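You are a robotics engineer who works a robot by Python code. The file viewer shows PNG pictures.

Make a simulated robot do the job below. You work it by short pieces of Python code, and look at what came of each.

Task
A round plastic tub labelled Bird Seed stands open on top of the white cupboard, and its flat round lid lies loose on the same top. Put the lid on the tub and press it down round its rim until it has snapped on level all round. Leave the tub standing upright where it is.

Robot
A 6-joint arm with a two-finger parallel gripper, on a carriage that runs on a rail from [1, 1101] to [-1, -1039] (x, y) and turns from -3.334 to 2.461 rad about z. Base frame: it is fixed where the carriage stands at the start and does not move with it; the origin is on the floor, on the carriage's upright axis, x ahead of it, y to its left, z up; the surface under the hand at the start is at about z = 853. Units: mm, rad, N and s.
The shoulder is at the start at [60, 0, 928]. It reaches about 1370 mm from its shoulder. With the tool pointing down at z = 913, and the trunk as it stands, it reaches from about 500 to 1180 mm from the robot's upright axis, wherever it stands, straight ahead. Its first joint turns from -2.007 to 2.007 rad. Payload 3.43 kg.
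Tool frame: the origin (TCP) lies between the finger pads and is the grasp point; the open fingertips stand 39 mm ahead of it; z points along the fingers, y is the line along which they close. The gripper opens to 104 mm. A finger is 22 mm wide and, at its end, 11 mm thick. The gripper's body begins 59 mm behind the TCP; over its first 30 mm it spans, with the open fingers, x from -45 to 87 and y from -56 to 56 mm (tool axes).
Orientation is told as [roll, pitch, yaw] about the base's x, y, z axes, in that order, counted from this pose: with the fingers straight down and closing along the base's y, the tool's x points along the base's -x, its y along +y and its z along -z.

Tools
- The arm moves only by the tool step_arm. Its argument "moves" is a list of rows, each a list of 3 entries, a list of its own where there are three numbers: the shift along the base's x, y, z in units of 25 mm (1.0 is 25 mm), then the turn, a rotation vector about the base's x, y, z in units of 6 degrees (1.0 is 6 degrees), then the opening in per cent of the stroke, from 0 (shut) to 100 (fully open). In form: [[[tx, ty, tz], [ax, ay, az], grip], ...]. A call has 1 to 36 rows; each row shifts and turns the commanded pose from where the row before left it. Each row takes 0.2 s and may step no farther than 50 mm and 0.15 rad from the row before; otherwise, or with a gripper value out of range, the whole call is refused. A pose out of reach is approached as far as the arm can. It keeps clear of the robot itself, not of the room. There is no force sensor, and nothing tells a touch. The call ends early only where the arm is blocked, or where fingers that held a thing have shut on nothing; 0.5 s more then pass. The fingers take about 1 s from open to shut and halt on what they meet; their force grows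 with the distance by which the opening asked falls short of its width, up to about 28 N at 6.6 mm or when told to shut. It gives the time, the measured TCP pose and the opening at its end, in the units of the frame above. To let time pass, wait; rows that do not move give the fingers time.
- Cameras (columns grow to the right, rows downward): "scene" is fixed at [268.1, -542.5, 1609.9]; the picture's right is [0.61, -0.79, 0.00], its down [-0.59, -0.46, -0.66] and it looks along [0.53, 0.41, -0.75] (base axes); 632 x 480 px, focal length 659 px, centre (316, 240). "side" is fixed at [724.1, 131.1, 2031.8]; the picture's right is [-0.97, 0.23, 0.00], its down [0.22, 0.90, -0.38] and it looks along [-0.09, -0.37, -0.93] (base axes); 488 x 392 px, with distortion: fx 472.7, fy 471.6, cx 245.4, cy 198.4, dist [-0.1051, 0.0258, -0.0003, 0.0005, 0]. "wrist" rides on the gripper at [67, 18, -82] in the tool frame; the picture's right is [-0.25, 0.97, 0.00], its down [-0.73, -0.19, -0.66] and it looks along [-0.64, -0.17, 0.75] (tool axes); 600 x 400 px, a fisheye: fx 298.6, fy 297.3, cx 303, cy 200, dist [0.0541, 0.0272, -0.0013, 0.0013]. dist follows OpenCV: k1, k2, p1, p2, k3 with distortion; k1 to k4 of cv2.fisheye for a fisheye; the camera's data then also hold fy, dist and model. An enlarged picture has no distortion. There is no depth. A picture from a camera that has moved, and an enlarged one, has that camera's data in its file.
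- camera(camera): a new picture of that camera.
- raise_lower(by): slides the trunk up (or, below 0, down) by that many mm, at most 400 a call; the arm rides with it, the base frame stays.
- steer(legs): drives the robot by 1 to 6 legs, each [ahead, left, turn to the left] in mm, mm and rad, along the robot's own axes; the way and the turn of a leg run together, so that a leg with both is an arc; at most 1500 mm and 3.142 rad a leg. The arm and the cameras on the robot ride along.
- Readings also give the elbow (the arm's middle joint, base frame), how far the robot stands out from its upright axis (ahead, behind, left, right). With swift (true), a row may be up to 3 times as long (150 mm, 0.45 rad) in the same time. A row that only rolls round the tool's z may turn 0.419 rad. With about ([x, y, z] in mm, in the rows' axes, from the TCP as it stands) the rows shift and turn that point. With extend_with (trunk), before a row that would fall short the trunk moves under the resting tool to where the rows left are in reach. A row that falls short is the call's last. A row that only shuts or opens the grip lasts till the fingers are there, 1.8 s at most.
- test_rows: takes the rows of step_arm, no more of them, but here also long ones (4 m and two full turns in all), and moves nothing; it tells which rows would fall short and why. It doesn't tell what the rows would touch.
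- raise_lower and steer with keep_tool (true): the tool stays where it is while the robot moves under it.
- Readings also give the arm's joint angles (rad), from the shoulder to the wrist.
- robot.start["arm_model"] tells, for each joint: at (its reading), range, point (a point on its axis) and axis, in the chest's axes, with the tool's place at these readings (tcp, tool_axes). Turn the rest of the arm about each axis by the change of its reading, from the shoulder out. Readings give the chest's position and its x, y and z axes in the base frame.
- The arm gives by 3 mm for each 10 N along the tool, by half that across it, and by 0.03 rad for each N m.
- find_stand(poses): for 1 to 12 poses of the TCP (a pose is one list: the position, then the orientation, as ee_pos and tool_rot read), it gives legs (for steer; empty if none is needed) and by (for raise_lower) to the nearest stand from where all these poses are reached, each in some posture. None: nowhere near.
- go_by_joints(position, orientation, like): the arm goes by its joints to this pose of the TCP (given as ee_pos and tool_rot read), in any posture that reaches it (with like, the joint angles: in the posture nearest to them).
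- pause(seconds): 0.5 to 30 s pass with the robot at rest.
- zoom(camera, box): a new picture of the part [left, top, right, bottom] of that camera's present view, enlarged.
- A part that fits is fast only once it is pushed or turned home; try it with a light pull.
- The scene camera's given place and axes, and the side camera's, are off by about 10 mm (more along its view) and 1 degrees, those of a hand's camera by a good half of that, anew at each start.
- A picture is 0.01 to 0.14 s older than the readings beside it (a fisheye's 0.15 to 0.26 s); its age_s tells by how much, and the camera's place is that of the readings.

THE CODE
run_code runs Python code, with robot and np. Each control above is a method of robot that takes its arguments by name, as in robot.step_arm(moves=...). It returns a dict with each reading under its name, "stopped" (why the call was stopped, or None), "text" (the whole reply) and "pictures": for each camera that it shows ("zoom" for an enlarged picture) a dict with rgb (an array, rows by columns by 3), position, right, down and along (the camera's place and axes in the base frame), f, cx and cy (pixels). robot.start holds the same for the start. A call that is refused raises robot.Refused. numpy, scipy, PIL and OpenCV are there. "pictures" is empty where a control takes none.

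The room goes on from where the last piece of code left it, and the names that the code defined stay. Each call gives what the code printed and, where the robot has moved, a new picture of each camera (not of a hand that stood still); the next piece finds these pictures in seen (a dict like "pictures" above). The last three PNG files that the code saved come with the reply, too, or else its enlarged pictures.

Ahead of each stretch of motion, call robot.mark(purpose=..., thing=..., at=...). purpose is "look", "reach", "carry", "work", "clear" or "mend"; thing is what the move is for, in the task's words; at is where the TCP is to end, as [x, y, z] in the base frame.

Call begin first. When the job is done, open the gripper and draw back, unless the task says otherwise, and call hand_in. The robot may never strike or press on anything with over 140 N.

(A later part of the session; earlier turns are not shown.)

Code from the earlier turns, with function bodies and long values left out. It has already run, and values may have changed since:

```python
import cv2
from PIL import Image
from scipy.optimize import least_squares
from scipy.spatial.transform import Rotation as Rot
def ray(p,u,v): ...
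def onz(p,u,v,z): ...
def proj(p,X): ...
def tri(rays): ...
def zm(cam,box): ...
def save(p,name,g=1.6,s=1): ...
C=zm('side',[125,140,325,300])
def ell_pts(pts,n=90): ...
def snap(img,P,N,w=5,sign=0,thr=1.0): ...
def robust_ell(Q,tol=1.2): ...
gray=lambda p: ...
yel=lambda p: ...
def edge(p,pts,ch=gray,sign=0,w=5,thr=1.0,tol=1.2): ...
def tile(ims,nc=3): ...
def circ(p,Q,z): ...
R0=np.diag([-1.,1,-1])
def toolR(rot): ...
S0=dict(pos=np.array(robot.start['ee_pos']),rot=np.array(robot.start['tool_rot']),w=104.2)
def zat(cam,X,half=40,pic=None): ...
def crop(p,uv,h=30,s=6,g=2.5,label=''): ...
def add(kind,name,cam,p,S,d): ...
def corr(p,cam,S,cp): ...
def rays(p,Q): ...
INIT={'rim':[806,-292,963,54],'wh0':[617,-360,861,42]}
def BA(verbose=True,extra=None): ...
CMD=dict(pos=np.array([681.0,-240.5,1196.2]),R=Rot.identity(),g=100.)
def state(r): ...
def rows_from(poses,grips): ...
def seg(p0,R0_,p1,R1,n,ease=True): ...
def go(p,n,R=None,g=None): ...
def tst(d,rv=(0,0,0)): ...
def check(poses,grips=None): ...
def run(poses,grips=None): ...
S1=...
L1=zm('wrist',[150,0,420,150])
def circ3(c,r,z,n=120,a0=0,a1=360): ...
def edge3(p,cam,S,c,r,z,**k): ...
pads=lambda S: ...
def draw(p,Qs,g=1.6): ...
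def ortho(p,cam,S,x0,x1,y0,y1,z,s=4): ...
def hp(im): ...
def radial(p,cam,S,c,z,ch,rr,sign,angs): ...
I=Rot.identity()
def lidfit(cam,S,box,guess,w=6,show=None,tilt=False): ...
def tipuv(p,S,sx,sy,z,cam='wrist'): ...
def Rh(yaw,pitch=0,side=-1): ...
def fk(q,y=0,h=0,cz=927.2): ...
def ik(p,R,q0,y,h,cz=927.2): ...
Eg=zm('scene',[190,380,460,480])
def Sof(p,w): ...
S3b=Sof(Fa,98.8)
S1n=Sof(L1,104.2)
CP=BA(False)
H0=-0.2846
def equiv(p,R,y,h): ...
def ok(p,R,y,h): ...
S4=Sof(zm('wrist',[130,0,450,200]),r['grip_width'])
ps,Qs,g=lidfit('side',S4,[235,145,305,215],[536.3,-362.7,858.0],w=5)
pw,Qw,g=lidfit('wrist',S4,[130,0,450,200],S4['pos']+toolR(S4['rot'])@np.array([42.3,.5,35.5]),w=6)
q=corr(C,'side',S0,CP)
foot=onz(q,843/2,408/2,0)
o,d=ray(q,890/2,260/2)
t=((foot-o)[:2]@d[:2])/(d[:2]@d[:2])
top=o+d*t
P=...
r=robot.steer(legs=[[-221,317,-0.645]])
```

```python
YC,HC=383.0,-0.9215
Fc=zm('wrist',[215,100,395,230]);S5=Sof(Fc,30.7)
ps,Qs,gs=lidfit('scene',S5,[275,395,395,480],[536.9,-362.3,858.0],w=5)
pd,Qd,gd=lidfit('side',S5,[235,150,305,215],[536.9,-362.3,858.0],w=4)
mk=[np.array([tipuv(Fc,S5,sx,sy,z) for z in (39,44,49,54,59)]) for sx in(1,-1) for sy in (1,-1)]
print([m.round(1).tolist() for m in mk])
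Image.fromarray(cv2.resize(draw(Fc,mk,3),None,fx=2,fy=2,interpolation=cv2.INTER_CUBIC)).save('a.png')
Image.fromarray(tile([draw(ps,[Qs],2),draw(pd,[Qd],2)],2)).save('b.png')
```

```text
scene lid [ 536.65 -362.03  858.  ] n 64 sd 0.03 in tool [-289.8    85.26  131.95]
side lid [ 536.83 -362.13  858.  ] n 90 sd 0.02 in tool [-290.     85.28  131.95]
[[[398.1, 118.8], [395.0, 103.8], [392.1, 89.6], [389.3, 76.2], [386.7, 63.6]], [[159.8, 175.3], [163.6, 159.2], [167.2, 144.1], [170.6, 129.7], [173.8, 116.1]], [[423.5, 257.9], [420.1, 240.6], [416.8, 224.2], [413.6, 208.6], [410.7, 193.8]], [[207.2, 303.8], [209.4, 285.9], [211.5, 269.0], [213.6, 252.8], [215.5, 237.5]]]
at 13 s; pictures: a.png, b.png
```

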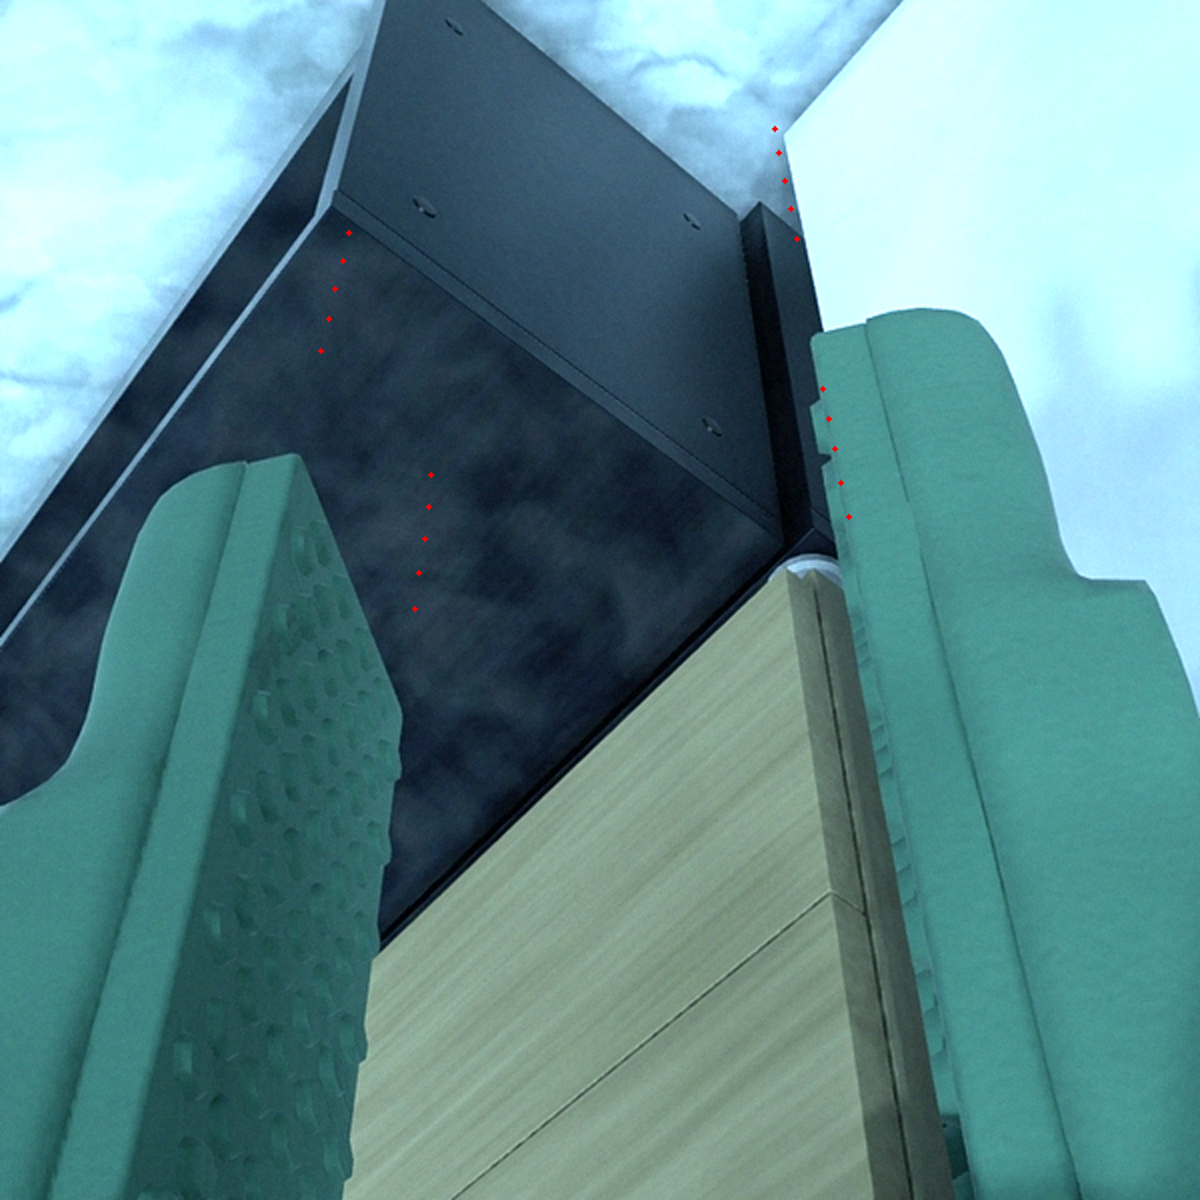

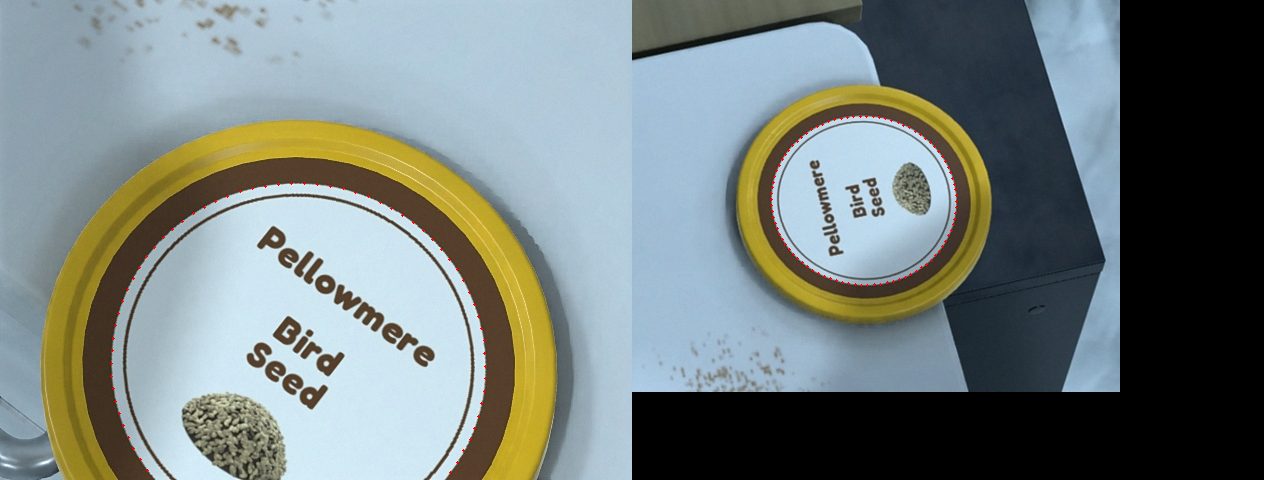

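```python
def intool(p,S,uv,x):
    o,d=ray(corr(p,'wrist',S,CP),*uv);M=toolR(S['rot']);o=M.T@(o-S['pos']);d=M.T@d;return o+d*(x-o[0])/d[0]
print(intool(Fc,S5,(148.75,226.25),10.85),intool(Fc,S5,(201.25,355.75),-10.85),intool(Fc,S5,(405.3,167.3),10.85))
LID=np.array([536.75,-362.1,856.5])
YAW=np.radians(-25);RH,FH=Rh(YAW)
pre=LID-FH*(58.4+20+25)
q,er=ik(pre,RH,[0,.5,0,2.2,0,-1.4,-1.5],YC,HC);print(pre,q)
q0=np.array(r['joint angles'])
for s in np.linspace(0,1,6): print(fk(q0+(q-q0)*s,YC,HC)[0].round())
robot.mark(purpose='reach',thing='lid',at=pre.round(1).tolist())
r=robot.go_by_joints(position=pre.tolist(),orientation=RH.as_euler('xyz').tolist(),like=q.tolist());print(r['text'])
CMD['pos']=pre.copy();CMD['R']=RH
```

```text
[ 10.85       -16.51313033  24.88889194] [-10.85       -16.53096892  25.71986378] [10.85      16.3109945 24.9921013]
[ 443.03777482 -318.40127174  856.5       ] [ 0.28846798  0.9034876   0.          2.2716589  -0.77398123 -1.59485352 -1.59412929]
[ 253. -256.  990.]
[ 275. -330.  927.]
[ 318. -377.  883.]
[ 372. -388.  857.]
[ 420. -364.  848.]
[ 443. -318.  857.]
t: 17.9
ee_pos: [441.7, -319.3, 857.4]
tool_rot: [-1.568, -0.002, 1.133]
grip_width: 30.7
joint angles: [0.291, 0.904, 0.0, 2.269, -0.773, -1.593, -1.59]
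elbow: [236.4, -196.8, 1319.6]
trunk travel left (down, up): [-543.0, 447.0]
robot x, y, heading: [-2.9, 384.6, -0.926]
stands out: [1397.0, 834.0, 681.0, 1110.0]
chest position: [0.3, 384.6, 927.5]
chest axes: [[0.6052, -0.7961, 0.0001], [0.7961, 0.6052, 0.0], [-0.0001, 0.0001, 1.0]]
at 18 s; pictures: scene, wrist, side
```

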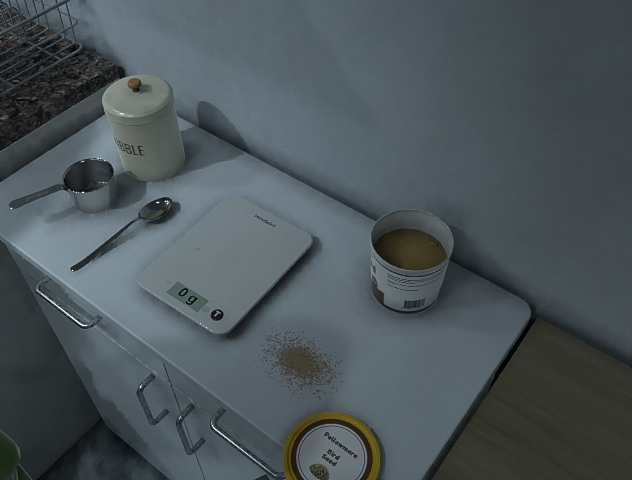

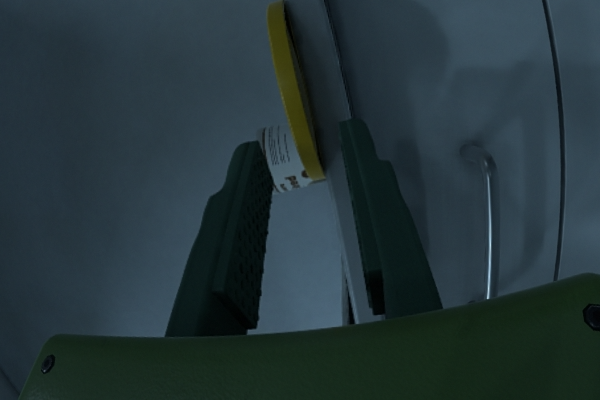

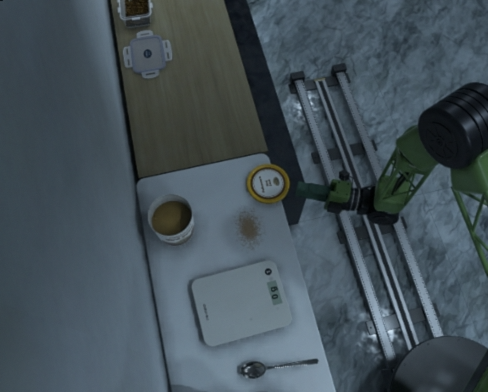

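```python
Wz=zm('wrist',[200,0,400,200]);S6=Sof(Wz,30.7);print(S6)
Sd=zm('side',[255,155,335,220])
def tipz(w): return 25.0+(w-30.7)*14/73.5
def padpts(S): return np.array([S['pos']+toolR(S['rot'])@np.array([10.85*sx,(S['w']/2+1.08)*sy,tipz(S['w'])]) for sx in(1,-1) for sy in (1,-1)])
def upright(p,cam,S,target,f=1500,W=1200,H=600):
    q=corr(p,cam,S,CP);a=np.array(target)-q['position'];a/=np.linalg.norm(a);rt=np.cross(a,[0,0,1]);rt/=np.linalg.norm(rt);dn=np.cross(a,rt)
    v=dict(position=q['position'],right=rt,down=dn,along=a,f=f,cx=W/2,cy=H/2)
    U,V=np.meshgrid(np.arange(W),np.arange(H));D=rays(v,np.stack([U.ravel(),V.ravel()],1).astype(float))
    uv=proj(q,q['position']+D*100).reshape(H,W,2).astype(np.float32)
    v['rgb']=cv2.remap(p['rgb'],uv[...,0],uv[...,1],cv2.INTER_CUBIC);return v
U=upright(Wz,'wrist',S6,LID-FH*35)
Image.fromarray(draw(U,[proj(U,circ3(LID,58.4,851.3)),proj(U,circ3(LID,58.4,859.8)),proj(U,padpts(S6)),proj(U,circ3(INIT['rim'],55,INIT['rim'][2],40))],3)).save('a.png')
q=corr(Sd,'side',S6,CP)
Image.fromarray(cv2.resize(draw(Sd,[proj(q,padpts(S6))],2.2),None,fx=2,fy=2,interpolation=cv2.INTER_CUBIC)).save('b.png')
Wz2=zm('wrist',[265,100,365,200]);U2=upright(Wz2,'wrist',S6,LID-FH*55,f=4000);save(U2,'c.png',4)
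```

```text
{'pos': array([ 444.14940258, -319.51308454,  857.38512056]), 'rot': array([-1.5712928 , -0.00587218,  1.13317449]), 'w': 30.7}
at 18 s; pictures: a.png, b.png, c.png
```

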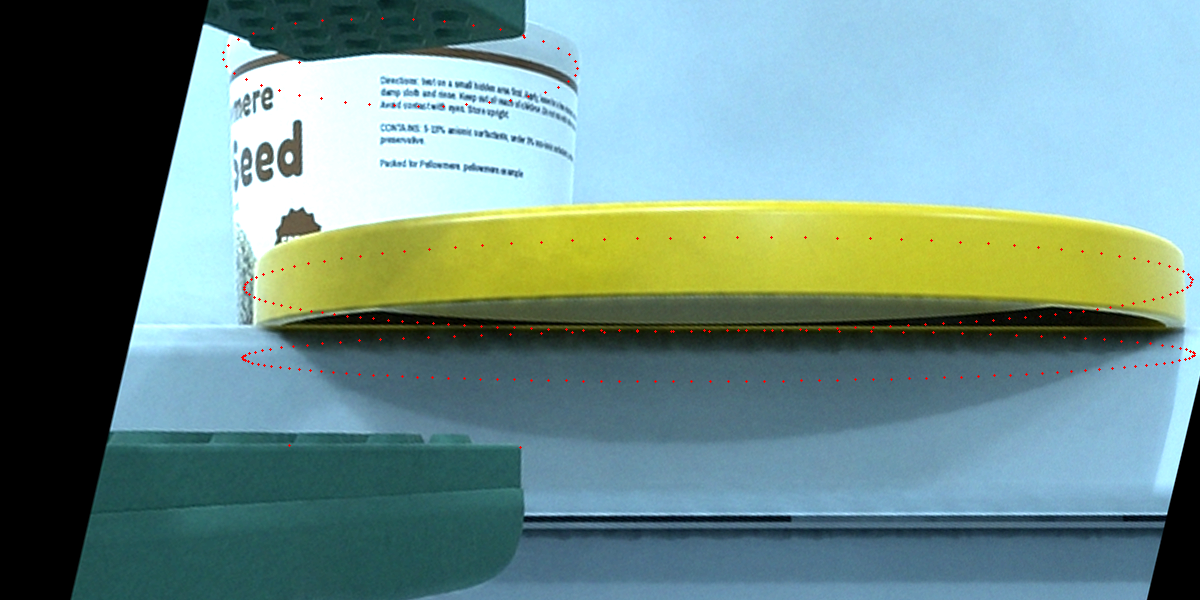

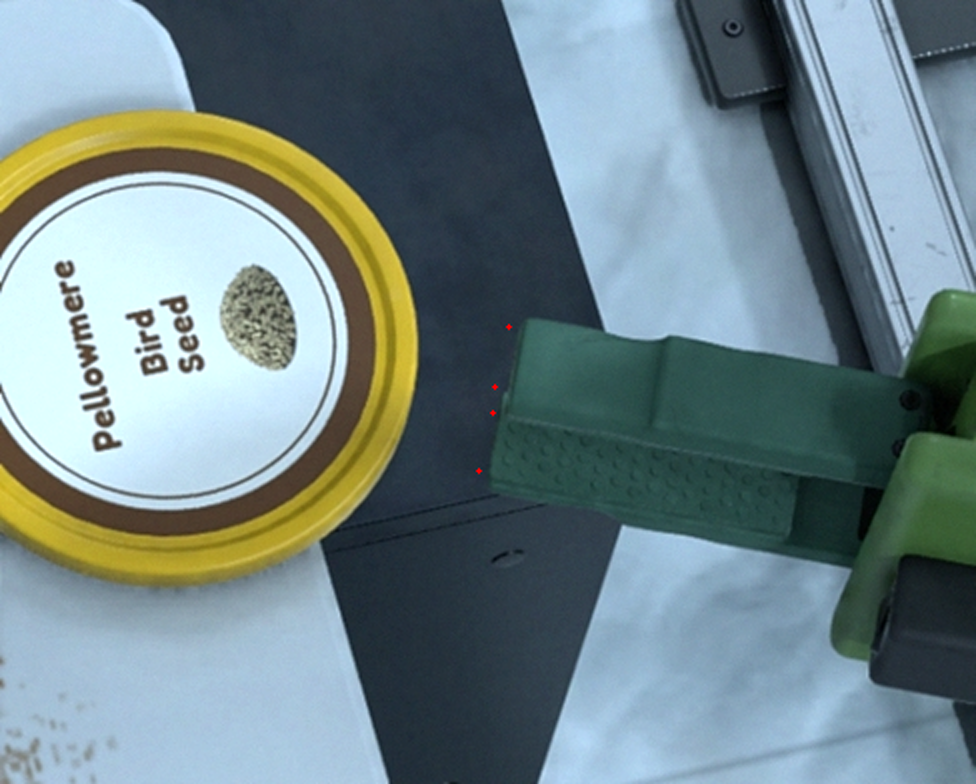

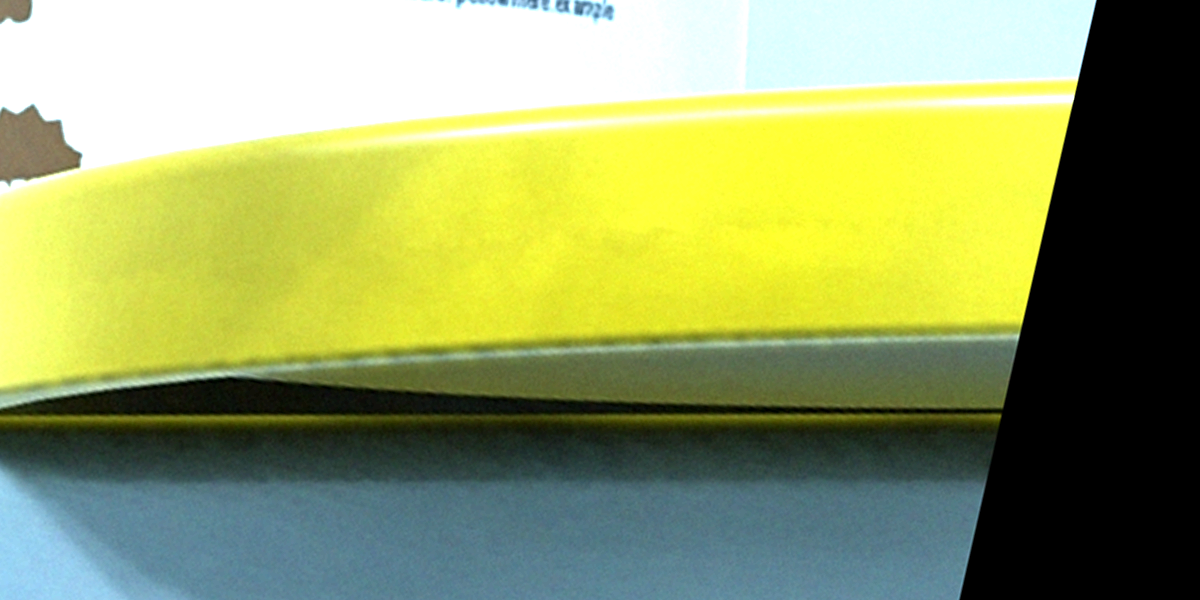

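```python
RL=58.4
def ychan(p):
    im=p['rgb'].astype(float);return (im[...,0]*.5+im[...,1]*.5-im[...,2])
def lid_side_fit(p,S,c0,tilt0=(0,0),free_tilt=True,h0=8.6,skip=lambda a:False,name='a.png',wins=(14,5,3)):
    # c0: centre of the lid's bottom plane in S's frame
    q=corr(p,'wrist',S,CP);Y=ychan(p);x=np.array([*c0,*tilt0,h0],float)
    def model(x,ang,lev):
        Rm=Rot.from_rotvec([x[3],x[4],0]).as_matrix();rr=np.where(lev>.9,RL-.9,RL)
        return x[:3]+np.stack([rr*np.cos(ang),rr*np.sin(ang),lev*x[5]],1)@Rm.T
    def samples(x):
        v=q['position']-x[:3];a0=np.arctan2(v[1],v[0]);da=np.arccos(RL/np.linalg.norm(v[:2]))
        aa=a0+np.linspace(-.8,.8,41)*da
        ang=np.r_[aa,aa,[a0-da]*5,[a0+da]*5];lev=np.r_[np.zeros(41),np.ones(41),np.linspace(.25,.7,5),np.linspace(.25,.7,5)]
        return ang,lev
    for w in wins:
        ang,lev=samples(x);P=proj(q,model(x,ang,lev))
        T=proj(q,model(x,ang+.01,lev))-P;T[82:]=proj(q,model(x,ang,lev+.05))[82:]-P[82:]
        N=np.stack([T[:,1],-T[:,0]],1);N/=np.linalg.norm(N,axis=1)[:,None]
        mid=proj(q,model(x,np.r_[ang[:82],[ang[20]]*10],np.full(92,.5)));N*=np.sign(((P-mid)*N).sum(1))[:,None]
        idx=[];Q=[]
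        for i in range(92):
            if skip(ang[i]): continue
            s=snap(Y,P[i:i+1],N[i:i+1],w,-1,2.5)
            if len(s): idx.append(i);Q.append(s[0])
        idx=np.array(idx);Q=np.array(Q)
        def f(y):
            a,l=samples(y);return np.r_[((proj(q,model(y,a,l))[idx]-Q)*N[idx]).sum(1),(y[3:5]-tilt0)/(.3 if free_tilt else .001),(y[5]-h0)/.5,(y[:3]-c0)/8]
        s=least_squares(f,x,loss='cauchy',f_scale=.7);x=s.x
    M=toolR(S['rot']);n=Rot.from_rotvec([x[3],x[4],0]).apply([0,0,1])
    print('bottom centre',x[:3].round(2),'tilt deg',np.degrees(x[3:5]).round(2),'h',x[5].round(2),'n',len(idx),'ends',(idx>=82).sum(),'med',np.median(np.abs(s.fun)).round(2),'| mid in tool',(M.T@(x[:3]+n*x[5]/2-S['pos'])).round(2),'normal in tool',(M.T@n).round(4))
    if name: Image.fromarray(cv2.resize(draw(p,[Q],3),None,fx=1.5,fy=1.5)).save(name)
    return x
x6=lid_side_fit(Wz,S6,np.array([540.5,-363,854.8]))
```

```text
bottom centre [ 540.18 -362.67  854.97] tilt deg [0.03 0.02] h 8.86 n 92 ends 10 med 0.08 | mid in tool [ -1.61  -1.95 105.27] normal in tool [-0.0055 -1.      0.001 ]
at 18 s; pictures: a.png
```

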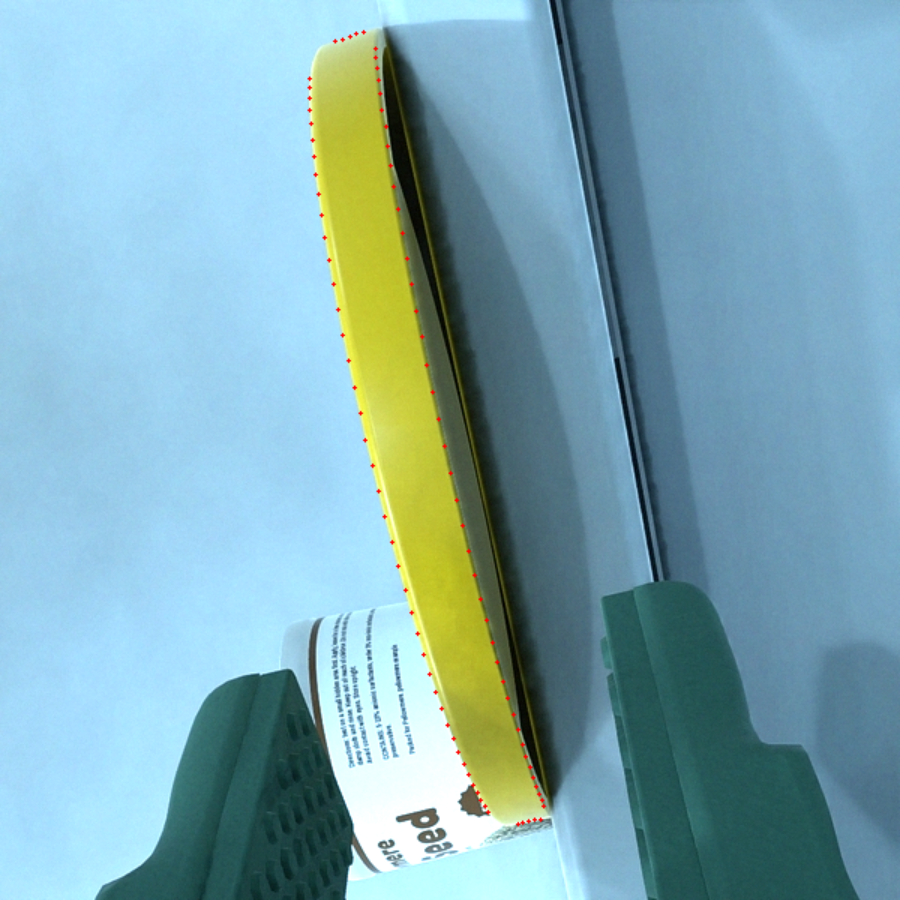

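```python
M=RH.as_matrix()@R0
tgt=CMD['pos']+M@np.array([-1.6,-2.2,30.7])
robot.mark(purpose='reach',thing='lid',at=tgt.round(1).tolist())
r=run(seg(CMD['pos'],RH,tgt,RH,5),[30,30,17,17,17])
Wz=zm('wrist',[200,20,400,220]);S7=Sof(Wz,r['grip_width']);print(S7)
def guess(S,mid): return S['pos']+toolR(S['rot'])@np.array(mid)-[0,0,4.43]
x7=lid_side_fit(Wz,S7,guess(S7,[0,.2,74.6]),h0=8.86)
U=upright(Wz,'wrist',S7,S7['pos']+FH*35);Image.fromarray(draw(U,[proj(U,padpts(S7))],3)).save('b.png')
```

```text
t 19.3 pos [470.6, -329.1, 858.7] cmd [ 471.5 -329.9  858.7] rot [-1.57, -0.002, 1.133] w 17.7 stopped None
['joint angles: [0.255, 0.904, 0.0, 2.224, -0.738, -1.56, -1.559]', "joints allow a turn about the tool's z of: [4.538, -1.396]"]
{'pos': array([ 471.23869559, -329.72413244,  859.81976748]), 'rot': array([-1.5705887 , -0.00577529,  1.13405996]), 'w': 17.7}
bottom centre [ 537.56 -362.21  854.4 ] tilt deg [0.29 0.41] h 8.72 n 74 ends 5 med 0.22 | mid in tool [ 1.39  1.04 73.88] normal in tool [-0.0043 -1.      0.0084]
at 19 s; pictures: scene, wrist, side, a.png, b.png
```

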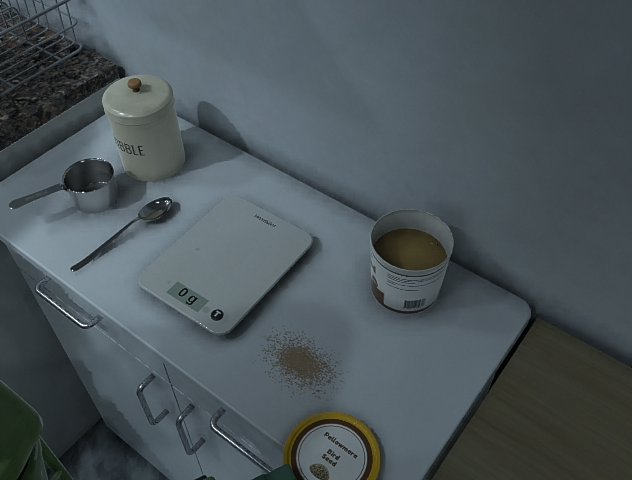

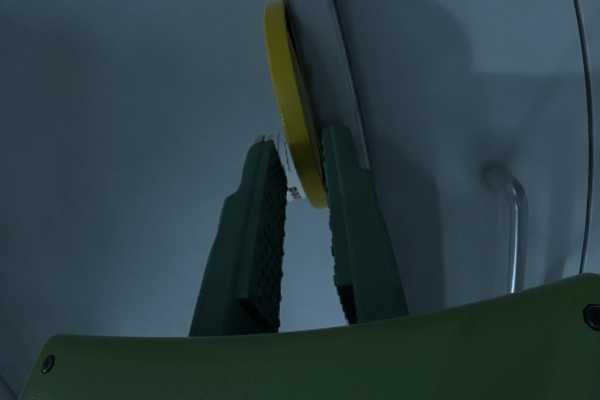

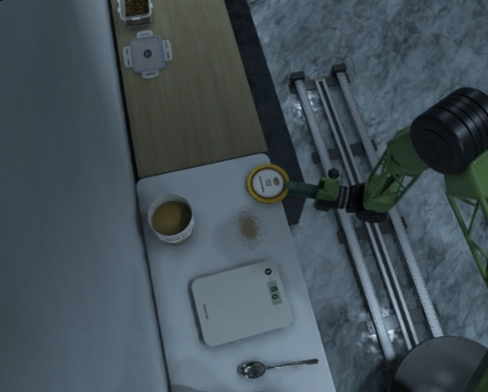

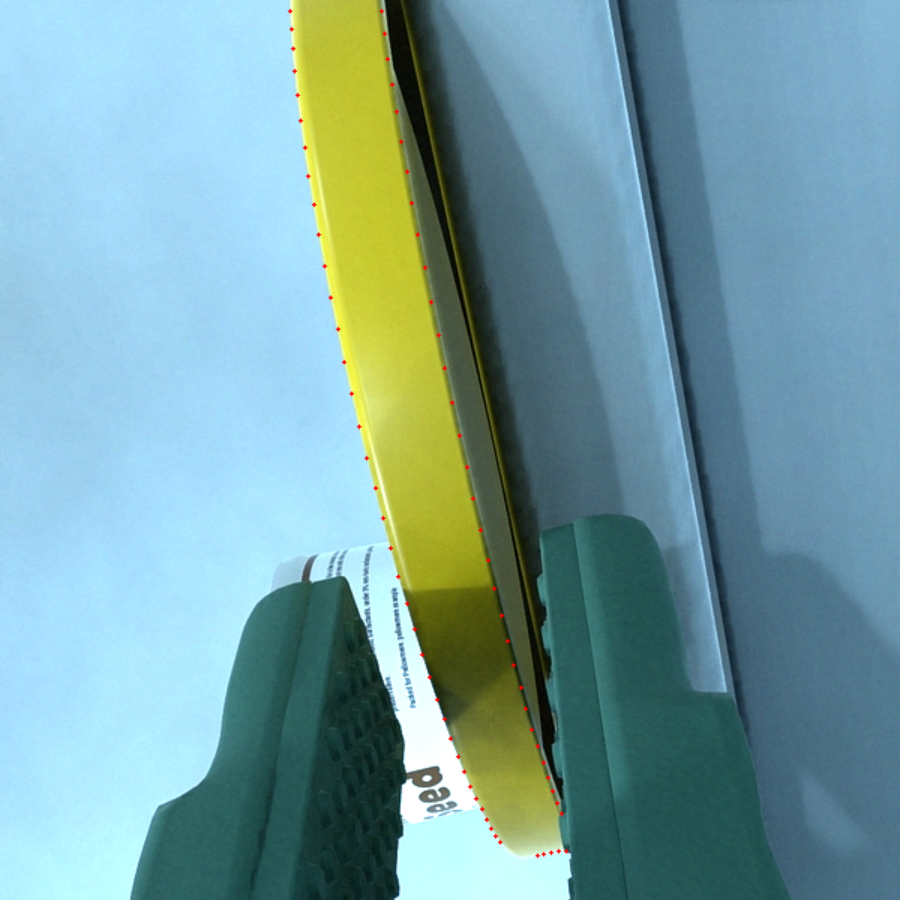

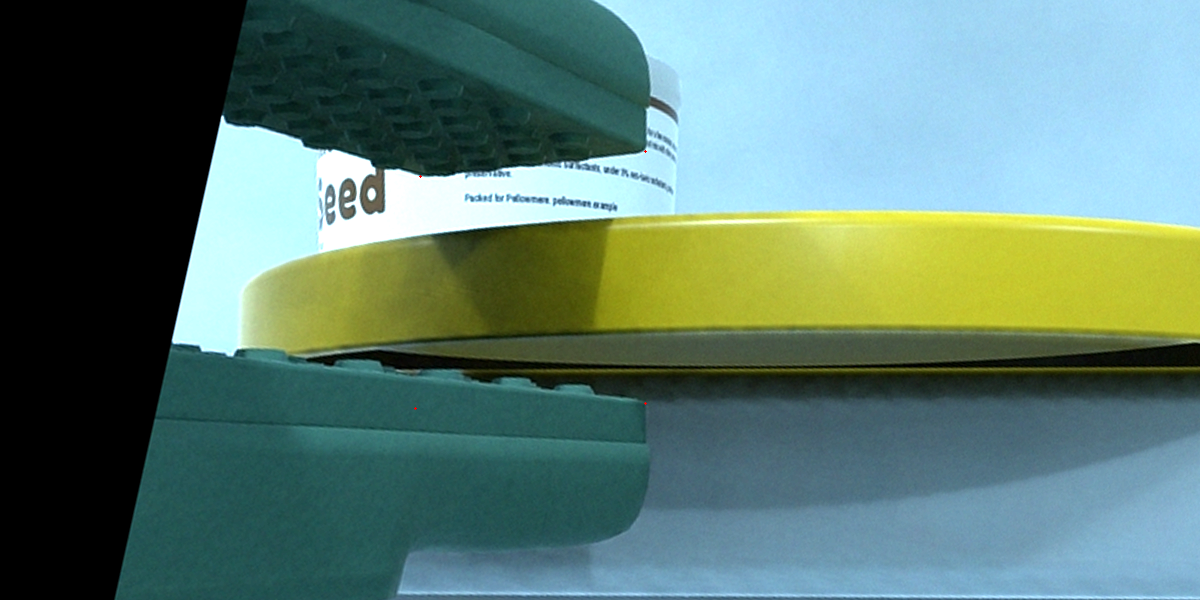

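```python
Wz=zm('wrist',[175,0,425,230])
x7=lid_side_fit(Wz,S7,guess(S7,[0,.8,74.6]),h0=8.86,name=None)
Sd=zm('side',[255,155,325,215]);Sc=zm('scene',[250,420,340,480])
Image.fromarray(cv2.resize(draw(Sd,[],2.2),None,fx=2,fy=2,interpolation=cv2.INTER_CUBIC)).save('a.png')
save(Sc,'b.png',2.2,2)
```

```text
bottom centre [ 539.73 -361.61  854.89] tilt deg [0.09 0.17] h 8.85 n 89 ends 10 med 0.17 | mid in tool [-0.08  0.49 75.57] normal in tool [-0.0055 -1.      0.0031]
at 19 s; pictures: a.png, b.png
```

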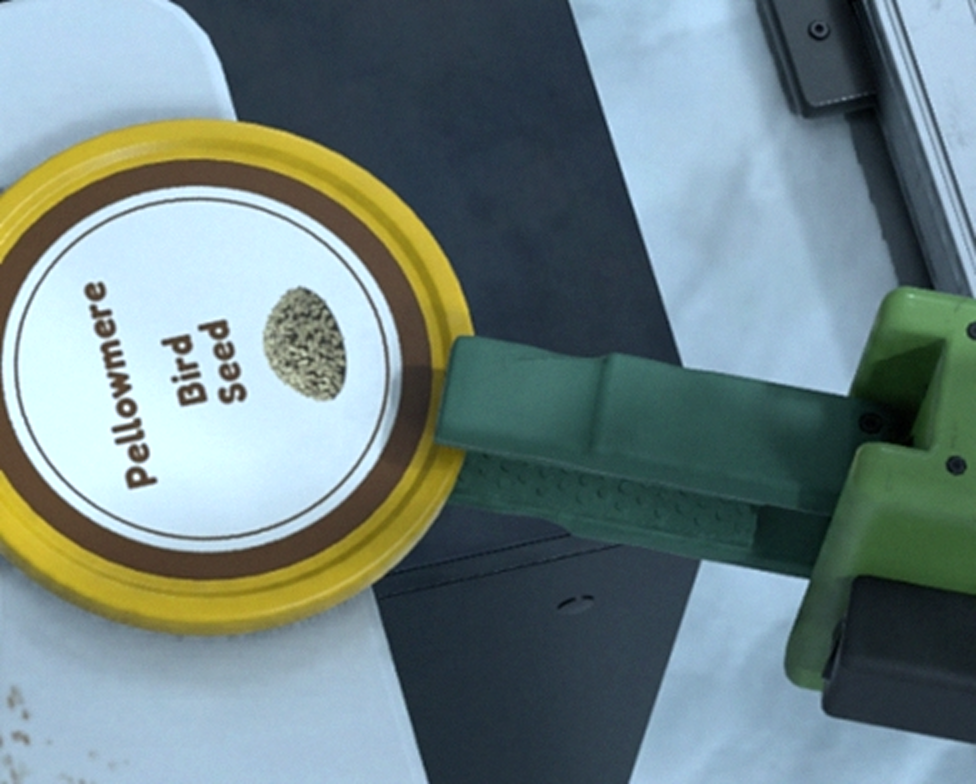

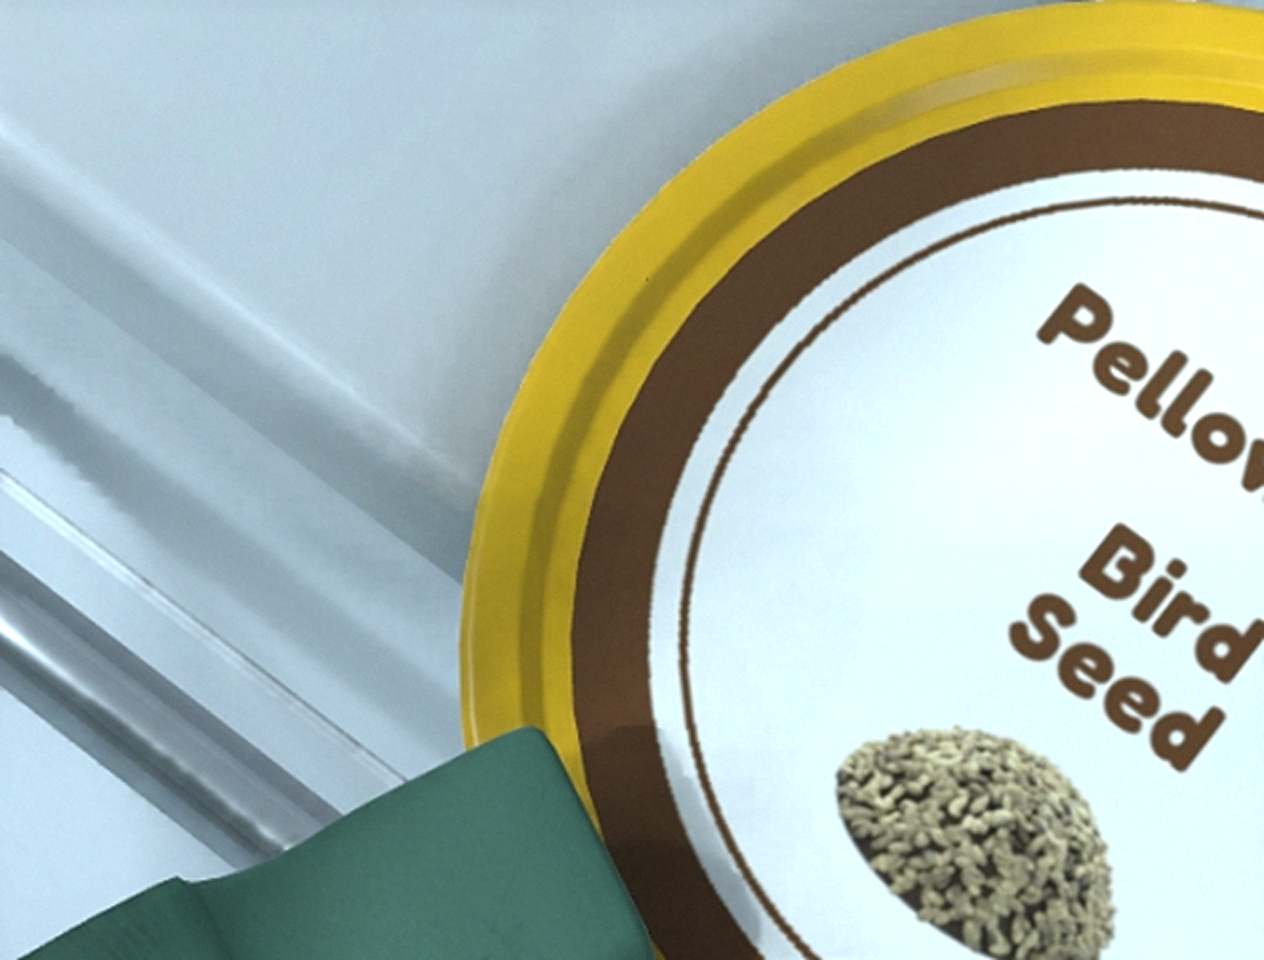

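```python
p=CMD['pos']+FH*0.5
robot.mark(purpose='reach',thing='lid',at=p.round(1).tolist())
r=run([(p,RH),(p,RH)],[0,0])
Wz=zm('wrist',[175,0,425,230]);S8=Sof(Wz,r['grip_width'])
x8=lid_side_fit(Wz,S8,guess(S8,[0,0,75.2]),h0=8.86,name='a.png')
if r['grip_width']>4:
    robot.mark(purpose='carry',thing='lid',at=[740,-262,965])
    r=go(p+[0,0,6],2)
    Wz=zm('wrist',[175,0,425,230]);S9=Sof(Wz,r['grip_width'])
    x9=lid_side_fit(Wz,S9,guess(S9,[0,0,75.2]),h0=8.86,name='b.png')
```

```text
t 20.4 pos [472.1, -329.5, 857.3] cmd [ 472.  -330.1  858.7] rot [-1.568, -0.002, 1.133] w 9.8 stopped None
['joint angles: [0.253, 0.904, 0.0, 2.224, -0.737, -1.56, -1.559]', "joints allow a turn about the tool's z of: [4.538, -1.396]"]
bottom centre [ 538.88 -361.13  854.59] tilt deg [0.3  0.34] h 8.89 n 66 ends 5 med 0.04 | mid in tool [ 0.95  0.5  73.73] normal in tool [-0.0047 -0.9999  0.0097]
t 21.1 pos [471.7, -328.8, 862.5] cmd [ 472.  -330.1  864.7] rot [-1.568, -0.002, 1.133] w 9.8 stopped None
['joint angles: [0.253, 0.895, 0.0, 2.225, -0.737, -1.553, -1.553]', "joints allow a turn about the tool's z of: [4.538, -1.396]"]
bottom centre [ 538.24 -361.68  859.12] tilt deg [0.26 0.62] h 8.89 n 66 ends 5 med 0.02 | mid in tool [ 0.97  0.57 73.54] normal in tool [-0.0052 -0.9999  0.0103]
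at 21 s; pictures: scene, wrist, side, a.png, b.png
```

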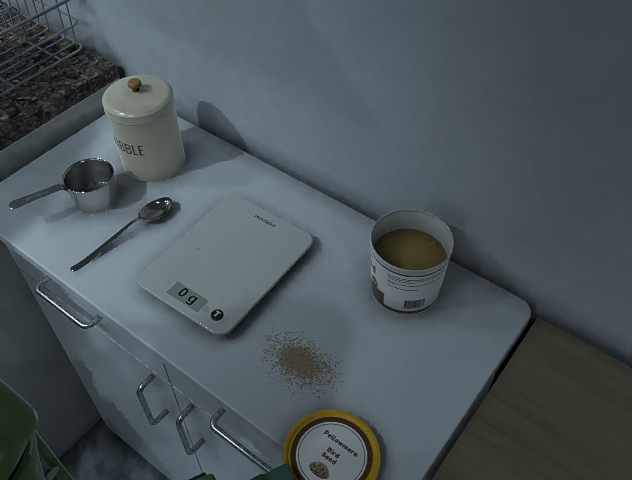

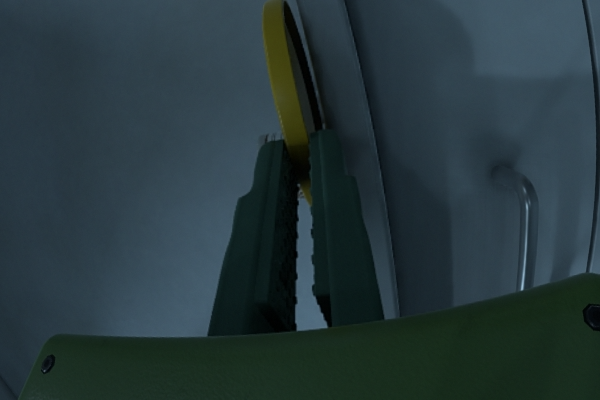

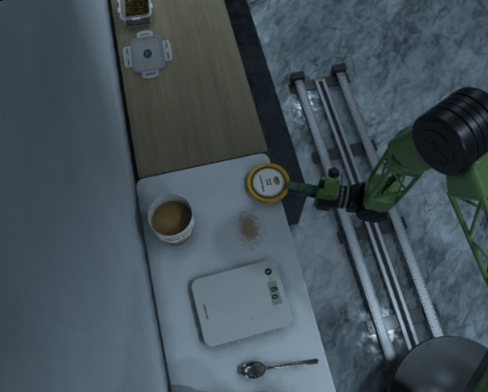

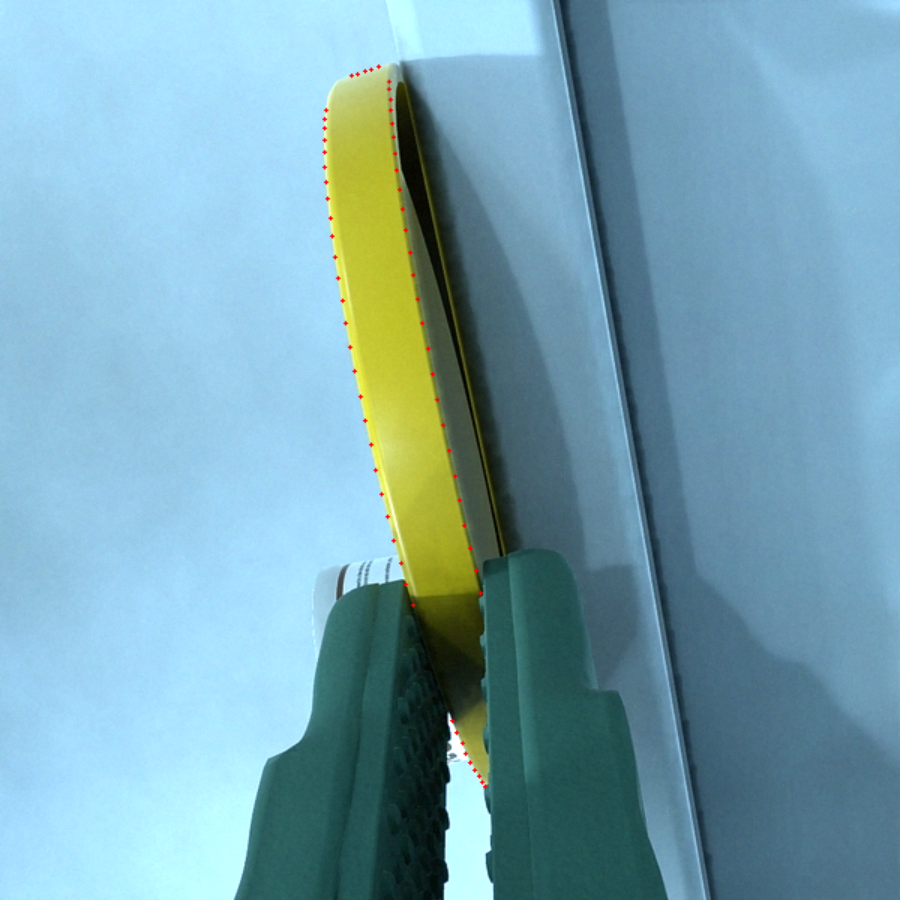

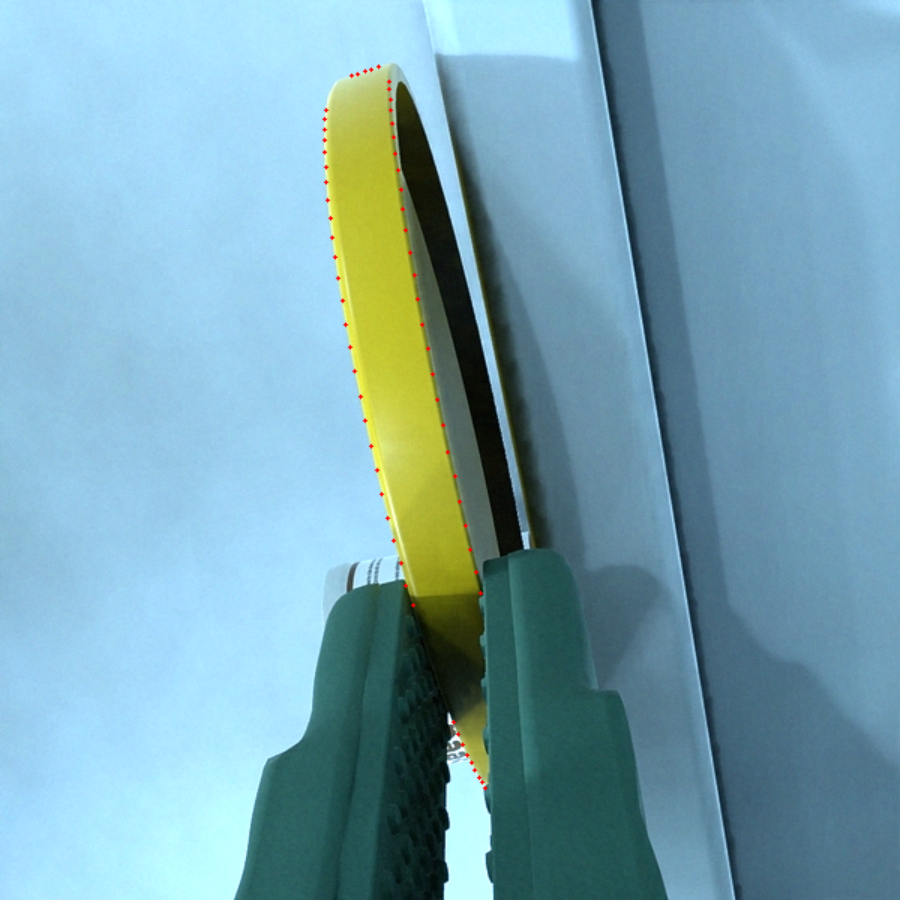

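```python
ps,Qs,gs=lidfit('scene',S9,[275,395,395,480],[536.7,-362.1,862.5],w=6)
pd,Qd,gd=lidfit('side',S9,[235,150,305,215],[536.7,-362.1,862.5],w=4)
TUB=np.array(INIT['rim'][:3])
p0=CMD['pos'].copy()
p3=p0+np.array([TUB[0]-536.75,TUB[1]+362.1,107.4-6+14])
def bez(pts,n):
    out=[]
    for i in range(1,n+1):
        s=i/n;s=s*s*(3-2*s);Q=[np.array(x,float) for x in pts]
        while len(Q)>1: Q=[a+(b-a)*s for a,b in zip(Q,Q[1:])]
        out.append(Q[0])
    return out
path=bez([p0,p0+[15,4,130],p3+[-130,-33,45],p3],14)
for x in path:
    c=x-p0+[536.75,-362.1,857];print(x.round(),round(np.linalg.norm(c[:2]-TUB[:2])),round(c[2]-TUB[2]))
robot.mark(purpose='carry',thing='lid',at=(p3-[0,0,17]).round(1).tolist())
r=run([(x,RH) for x in path])
Wz=zm('wrist',[175,0,425,230]);S10=Sof(Wz,r['grip_width']);print(S10)
x10=lid_side_fit(Wz,S10,guess(S10,[0,0,75.2]),h0=8.86,name='a.png')
```

```text
scene lid [ 536.78 -361.63  862.5 ] n 66 sd 0.08 in tool [ 1.56  1.64 72.15]
side lid [ 536.21 -362.74  862.5 ] n 90 sd 0.07 in tool [ 2.8   1.63 72.11]
[ 473. -330.  870.] 280 -96
[ 475. -329.  885.] 277 -81
[ 482. -328.  907.] 270 -59
[ 493. -325.  930.] 258 -36
[ 511. -320.  954.] 240 -12
[ 535. -314.  973.] 215 7
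[ 565. -307.  988.] 185 22
[ 598. -298.  997.] 150 31
[ 634. -289. 1000.] 114 34
[ 668. -281.  998.] 79 32
[ 698. -273.  993.] 47 27
[ 722. -267.  987.] 22 21
[ 738. -263.  982.] 6 16
[ 744. -262.  980.] 0 14
t 24.3 pos [744.6, -262.0, 980.0] cmd [ 743.9 -261.6  980.1] rot [-1.568, -0.002, 1.133] w 4.5 stopped None
['joint angles: [-0.143, 0.768, 0.0, 2.004, -0.363, -1.222, -1.438]', "joints allow a turn about the tool's z of: [4.363, -1.571]"]
{'pos': array([ 745.8204643 , -261.07642932,  979.60313441]), 'rot': array([-1.57164209, -0.00719553,  1.13370682]), 'w': 4.5}
bottom centre [ 813.96 -292.91  975.12] tilt deg [-0.06 -0.56] h 8.86 n 1 ends 0 med 0.0 | mid in tool [ 0.01  0.12 75.17] normal in tool [-0.0039 -1.     -0.0085]
at 24 s; pictures: scene, wrist, side, a.png
```

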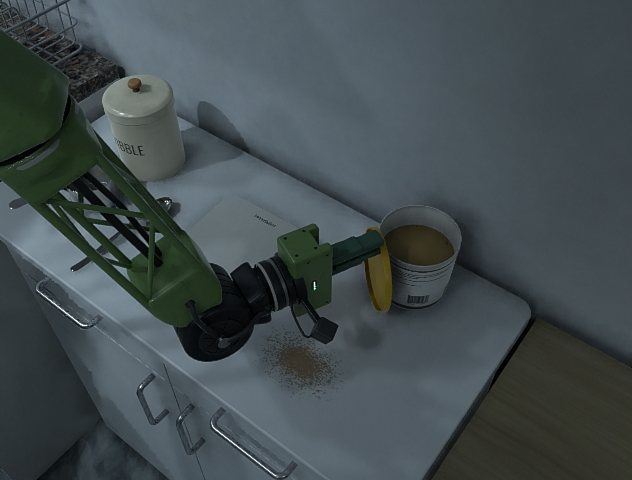

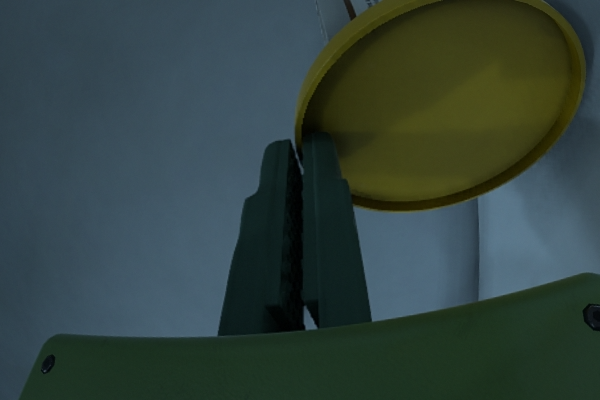

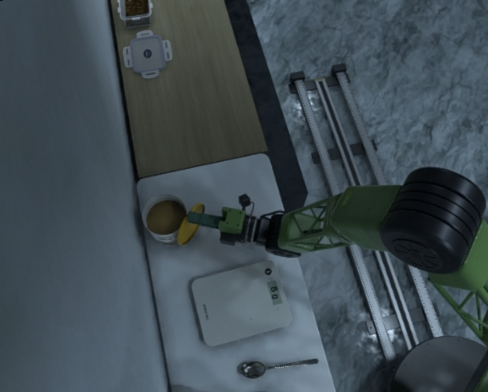

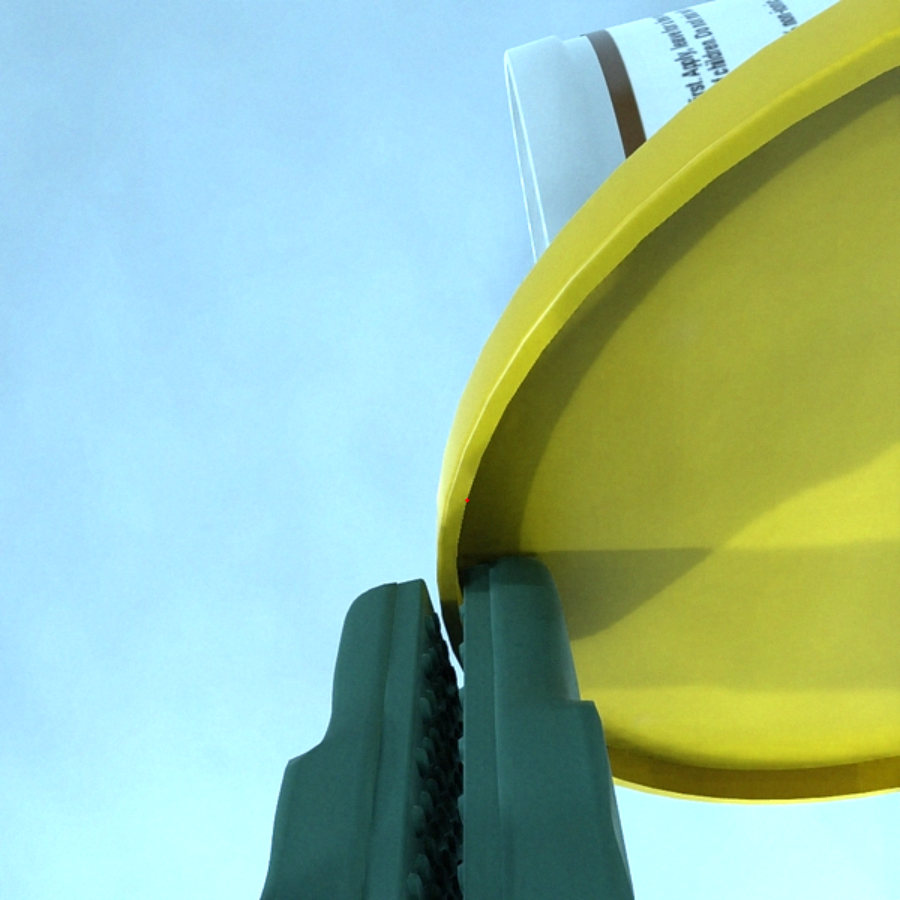

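```python
Sc=zm('scene',[345,190,480,325]);Sd=zm('side',[135,185,220,255]);Ww=zm('wrist',[260,0,600,260])
save(Sc,'a.png',1.9,2);save(Sd,'b.png',1.9,2);save(Ww,'c.png',3,1.5)
print(robot.camera(camera='side')['text'])
```

```text
taken
at 25 s; pictures: a.png, b.png, c.png
```

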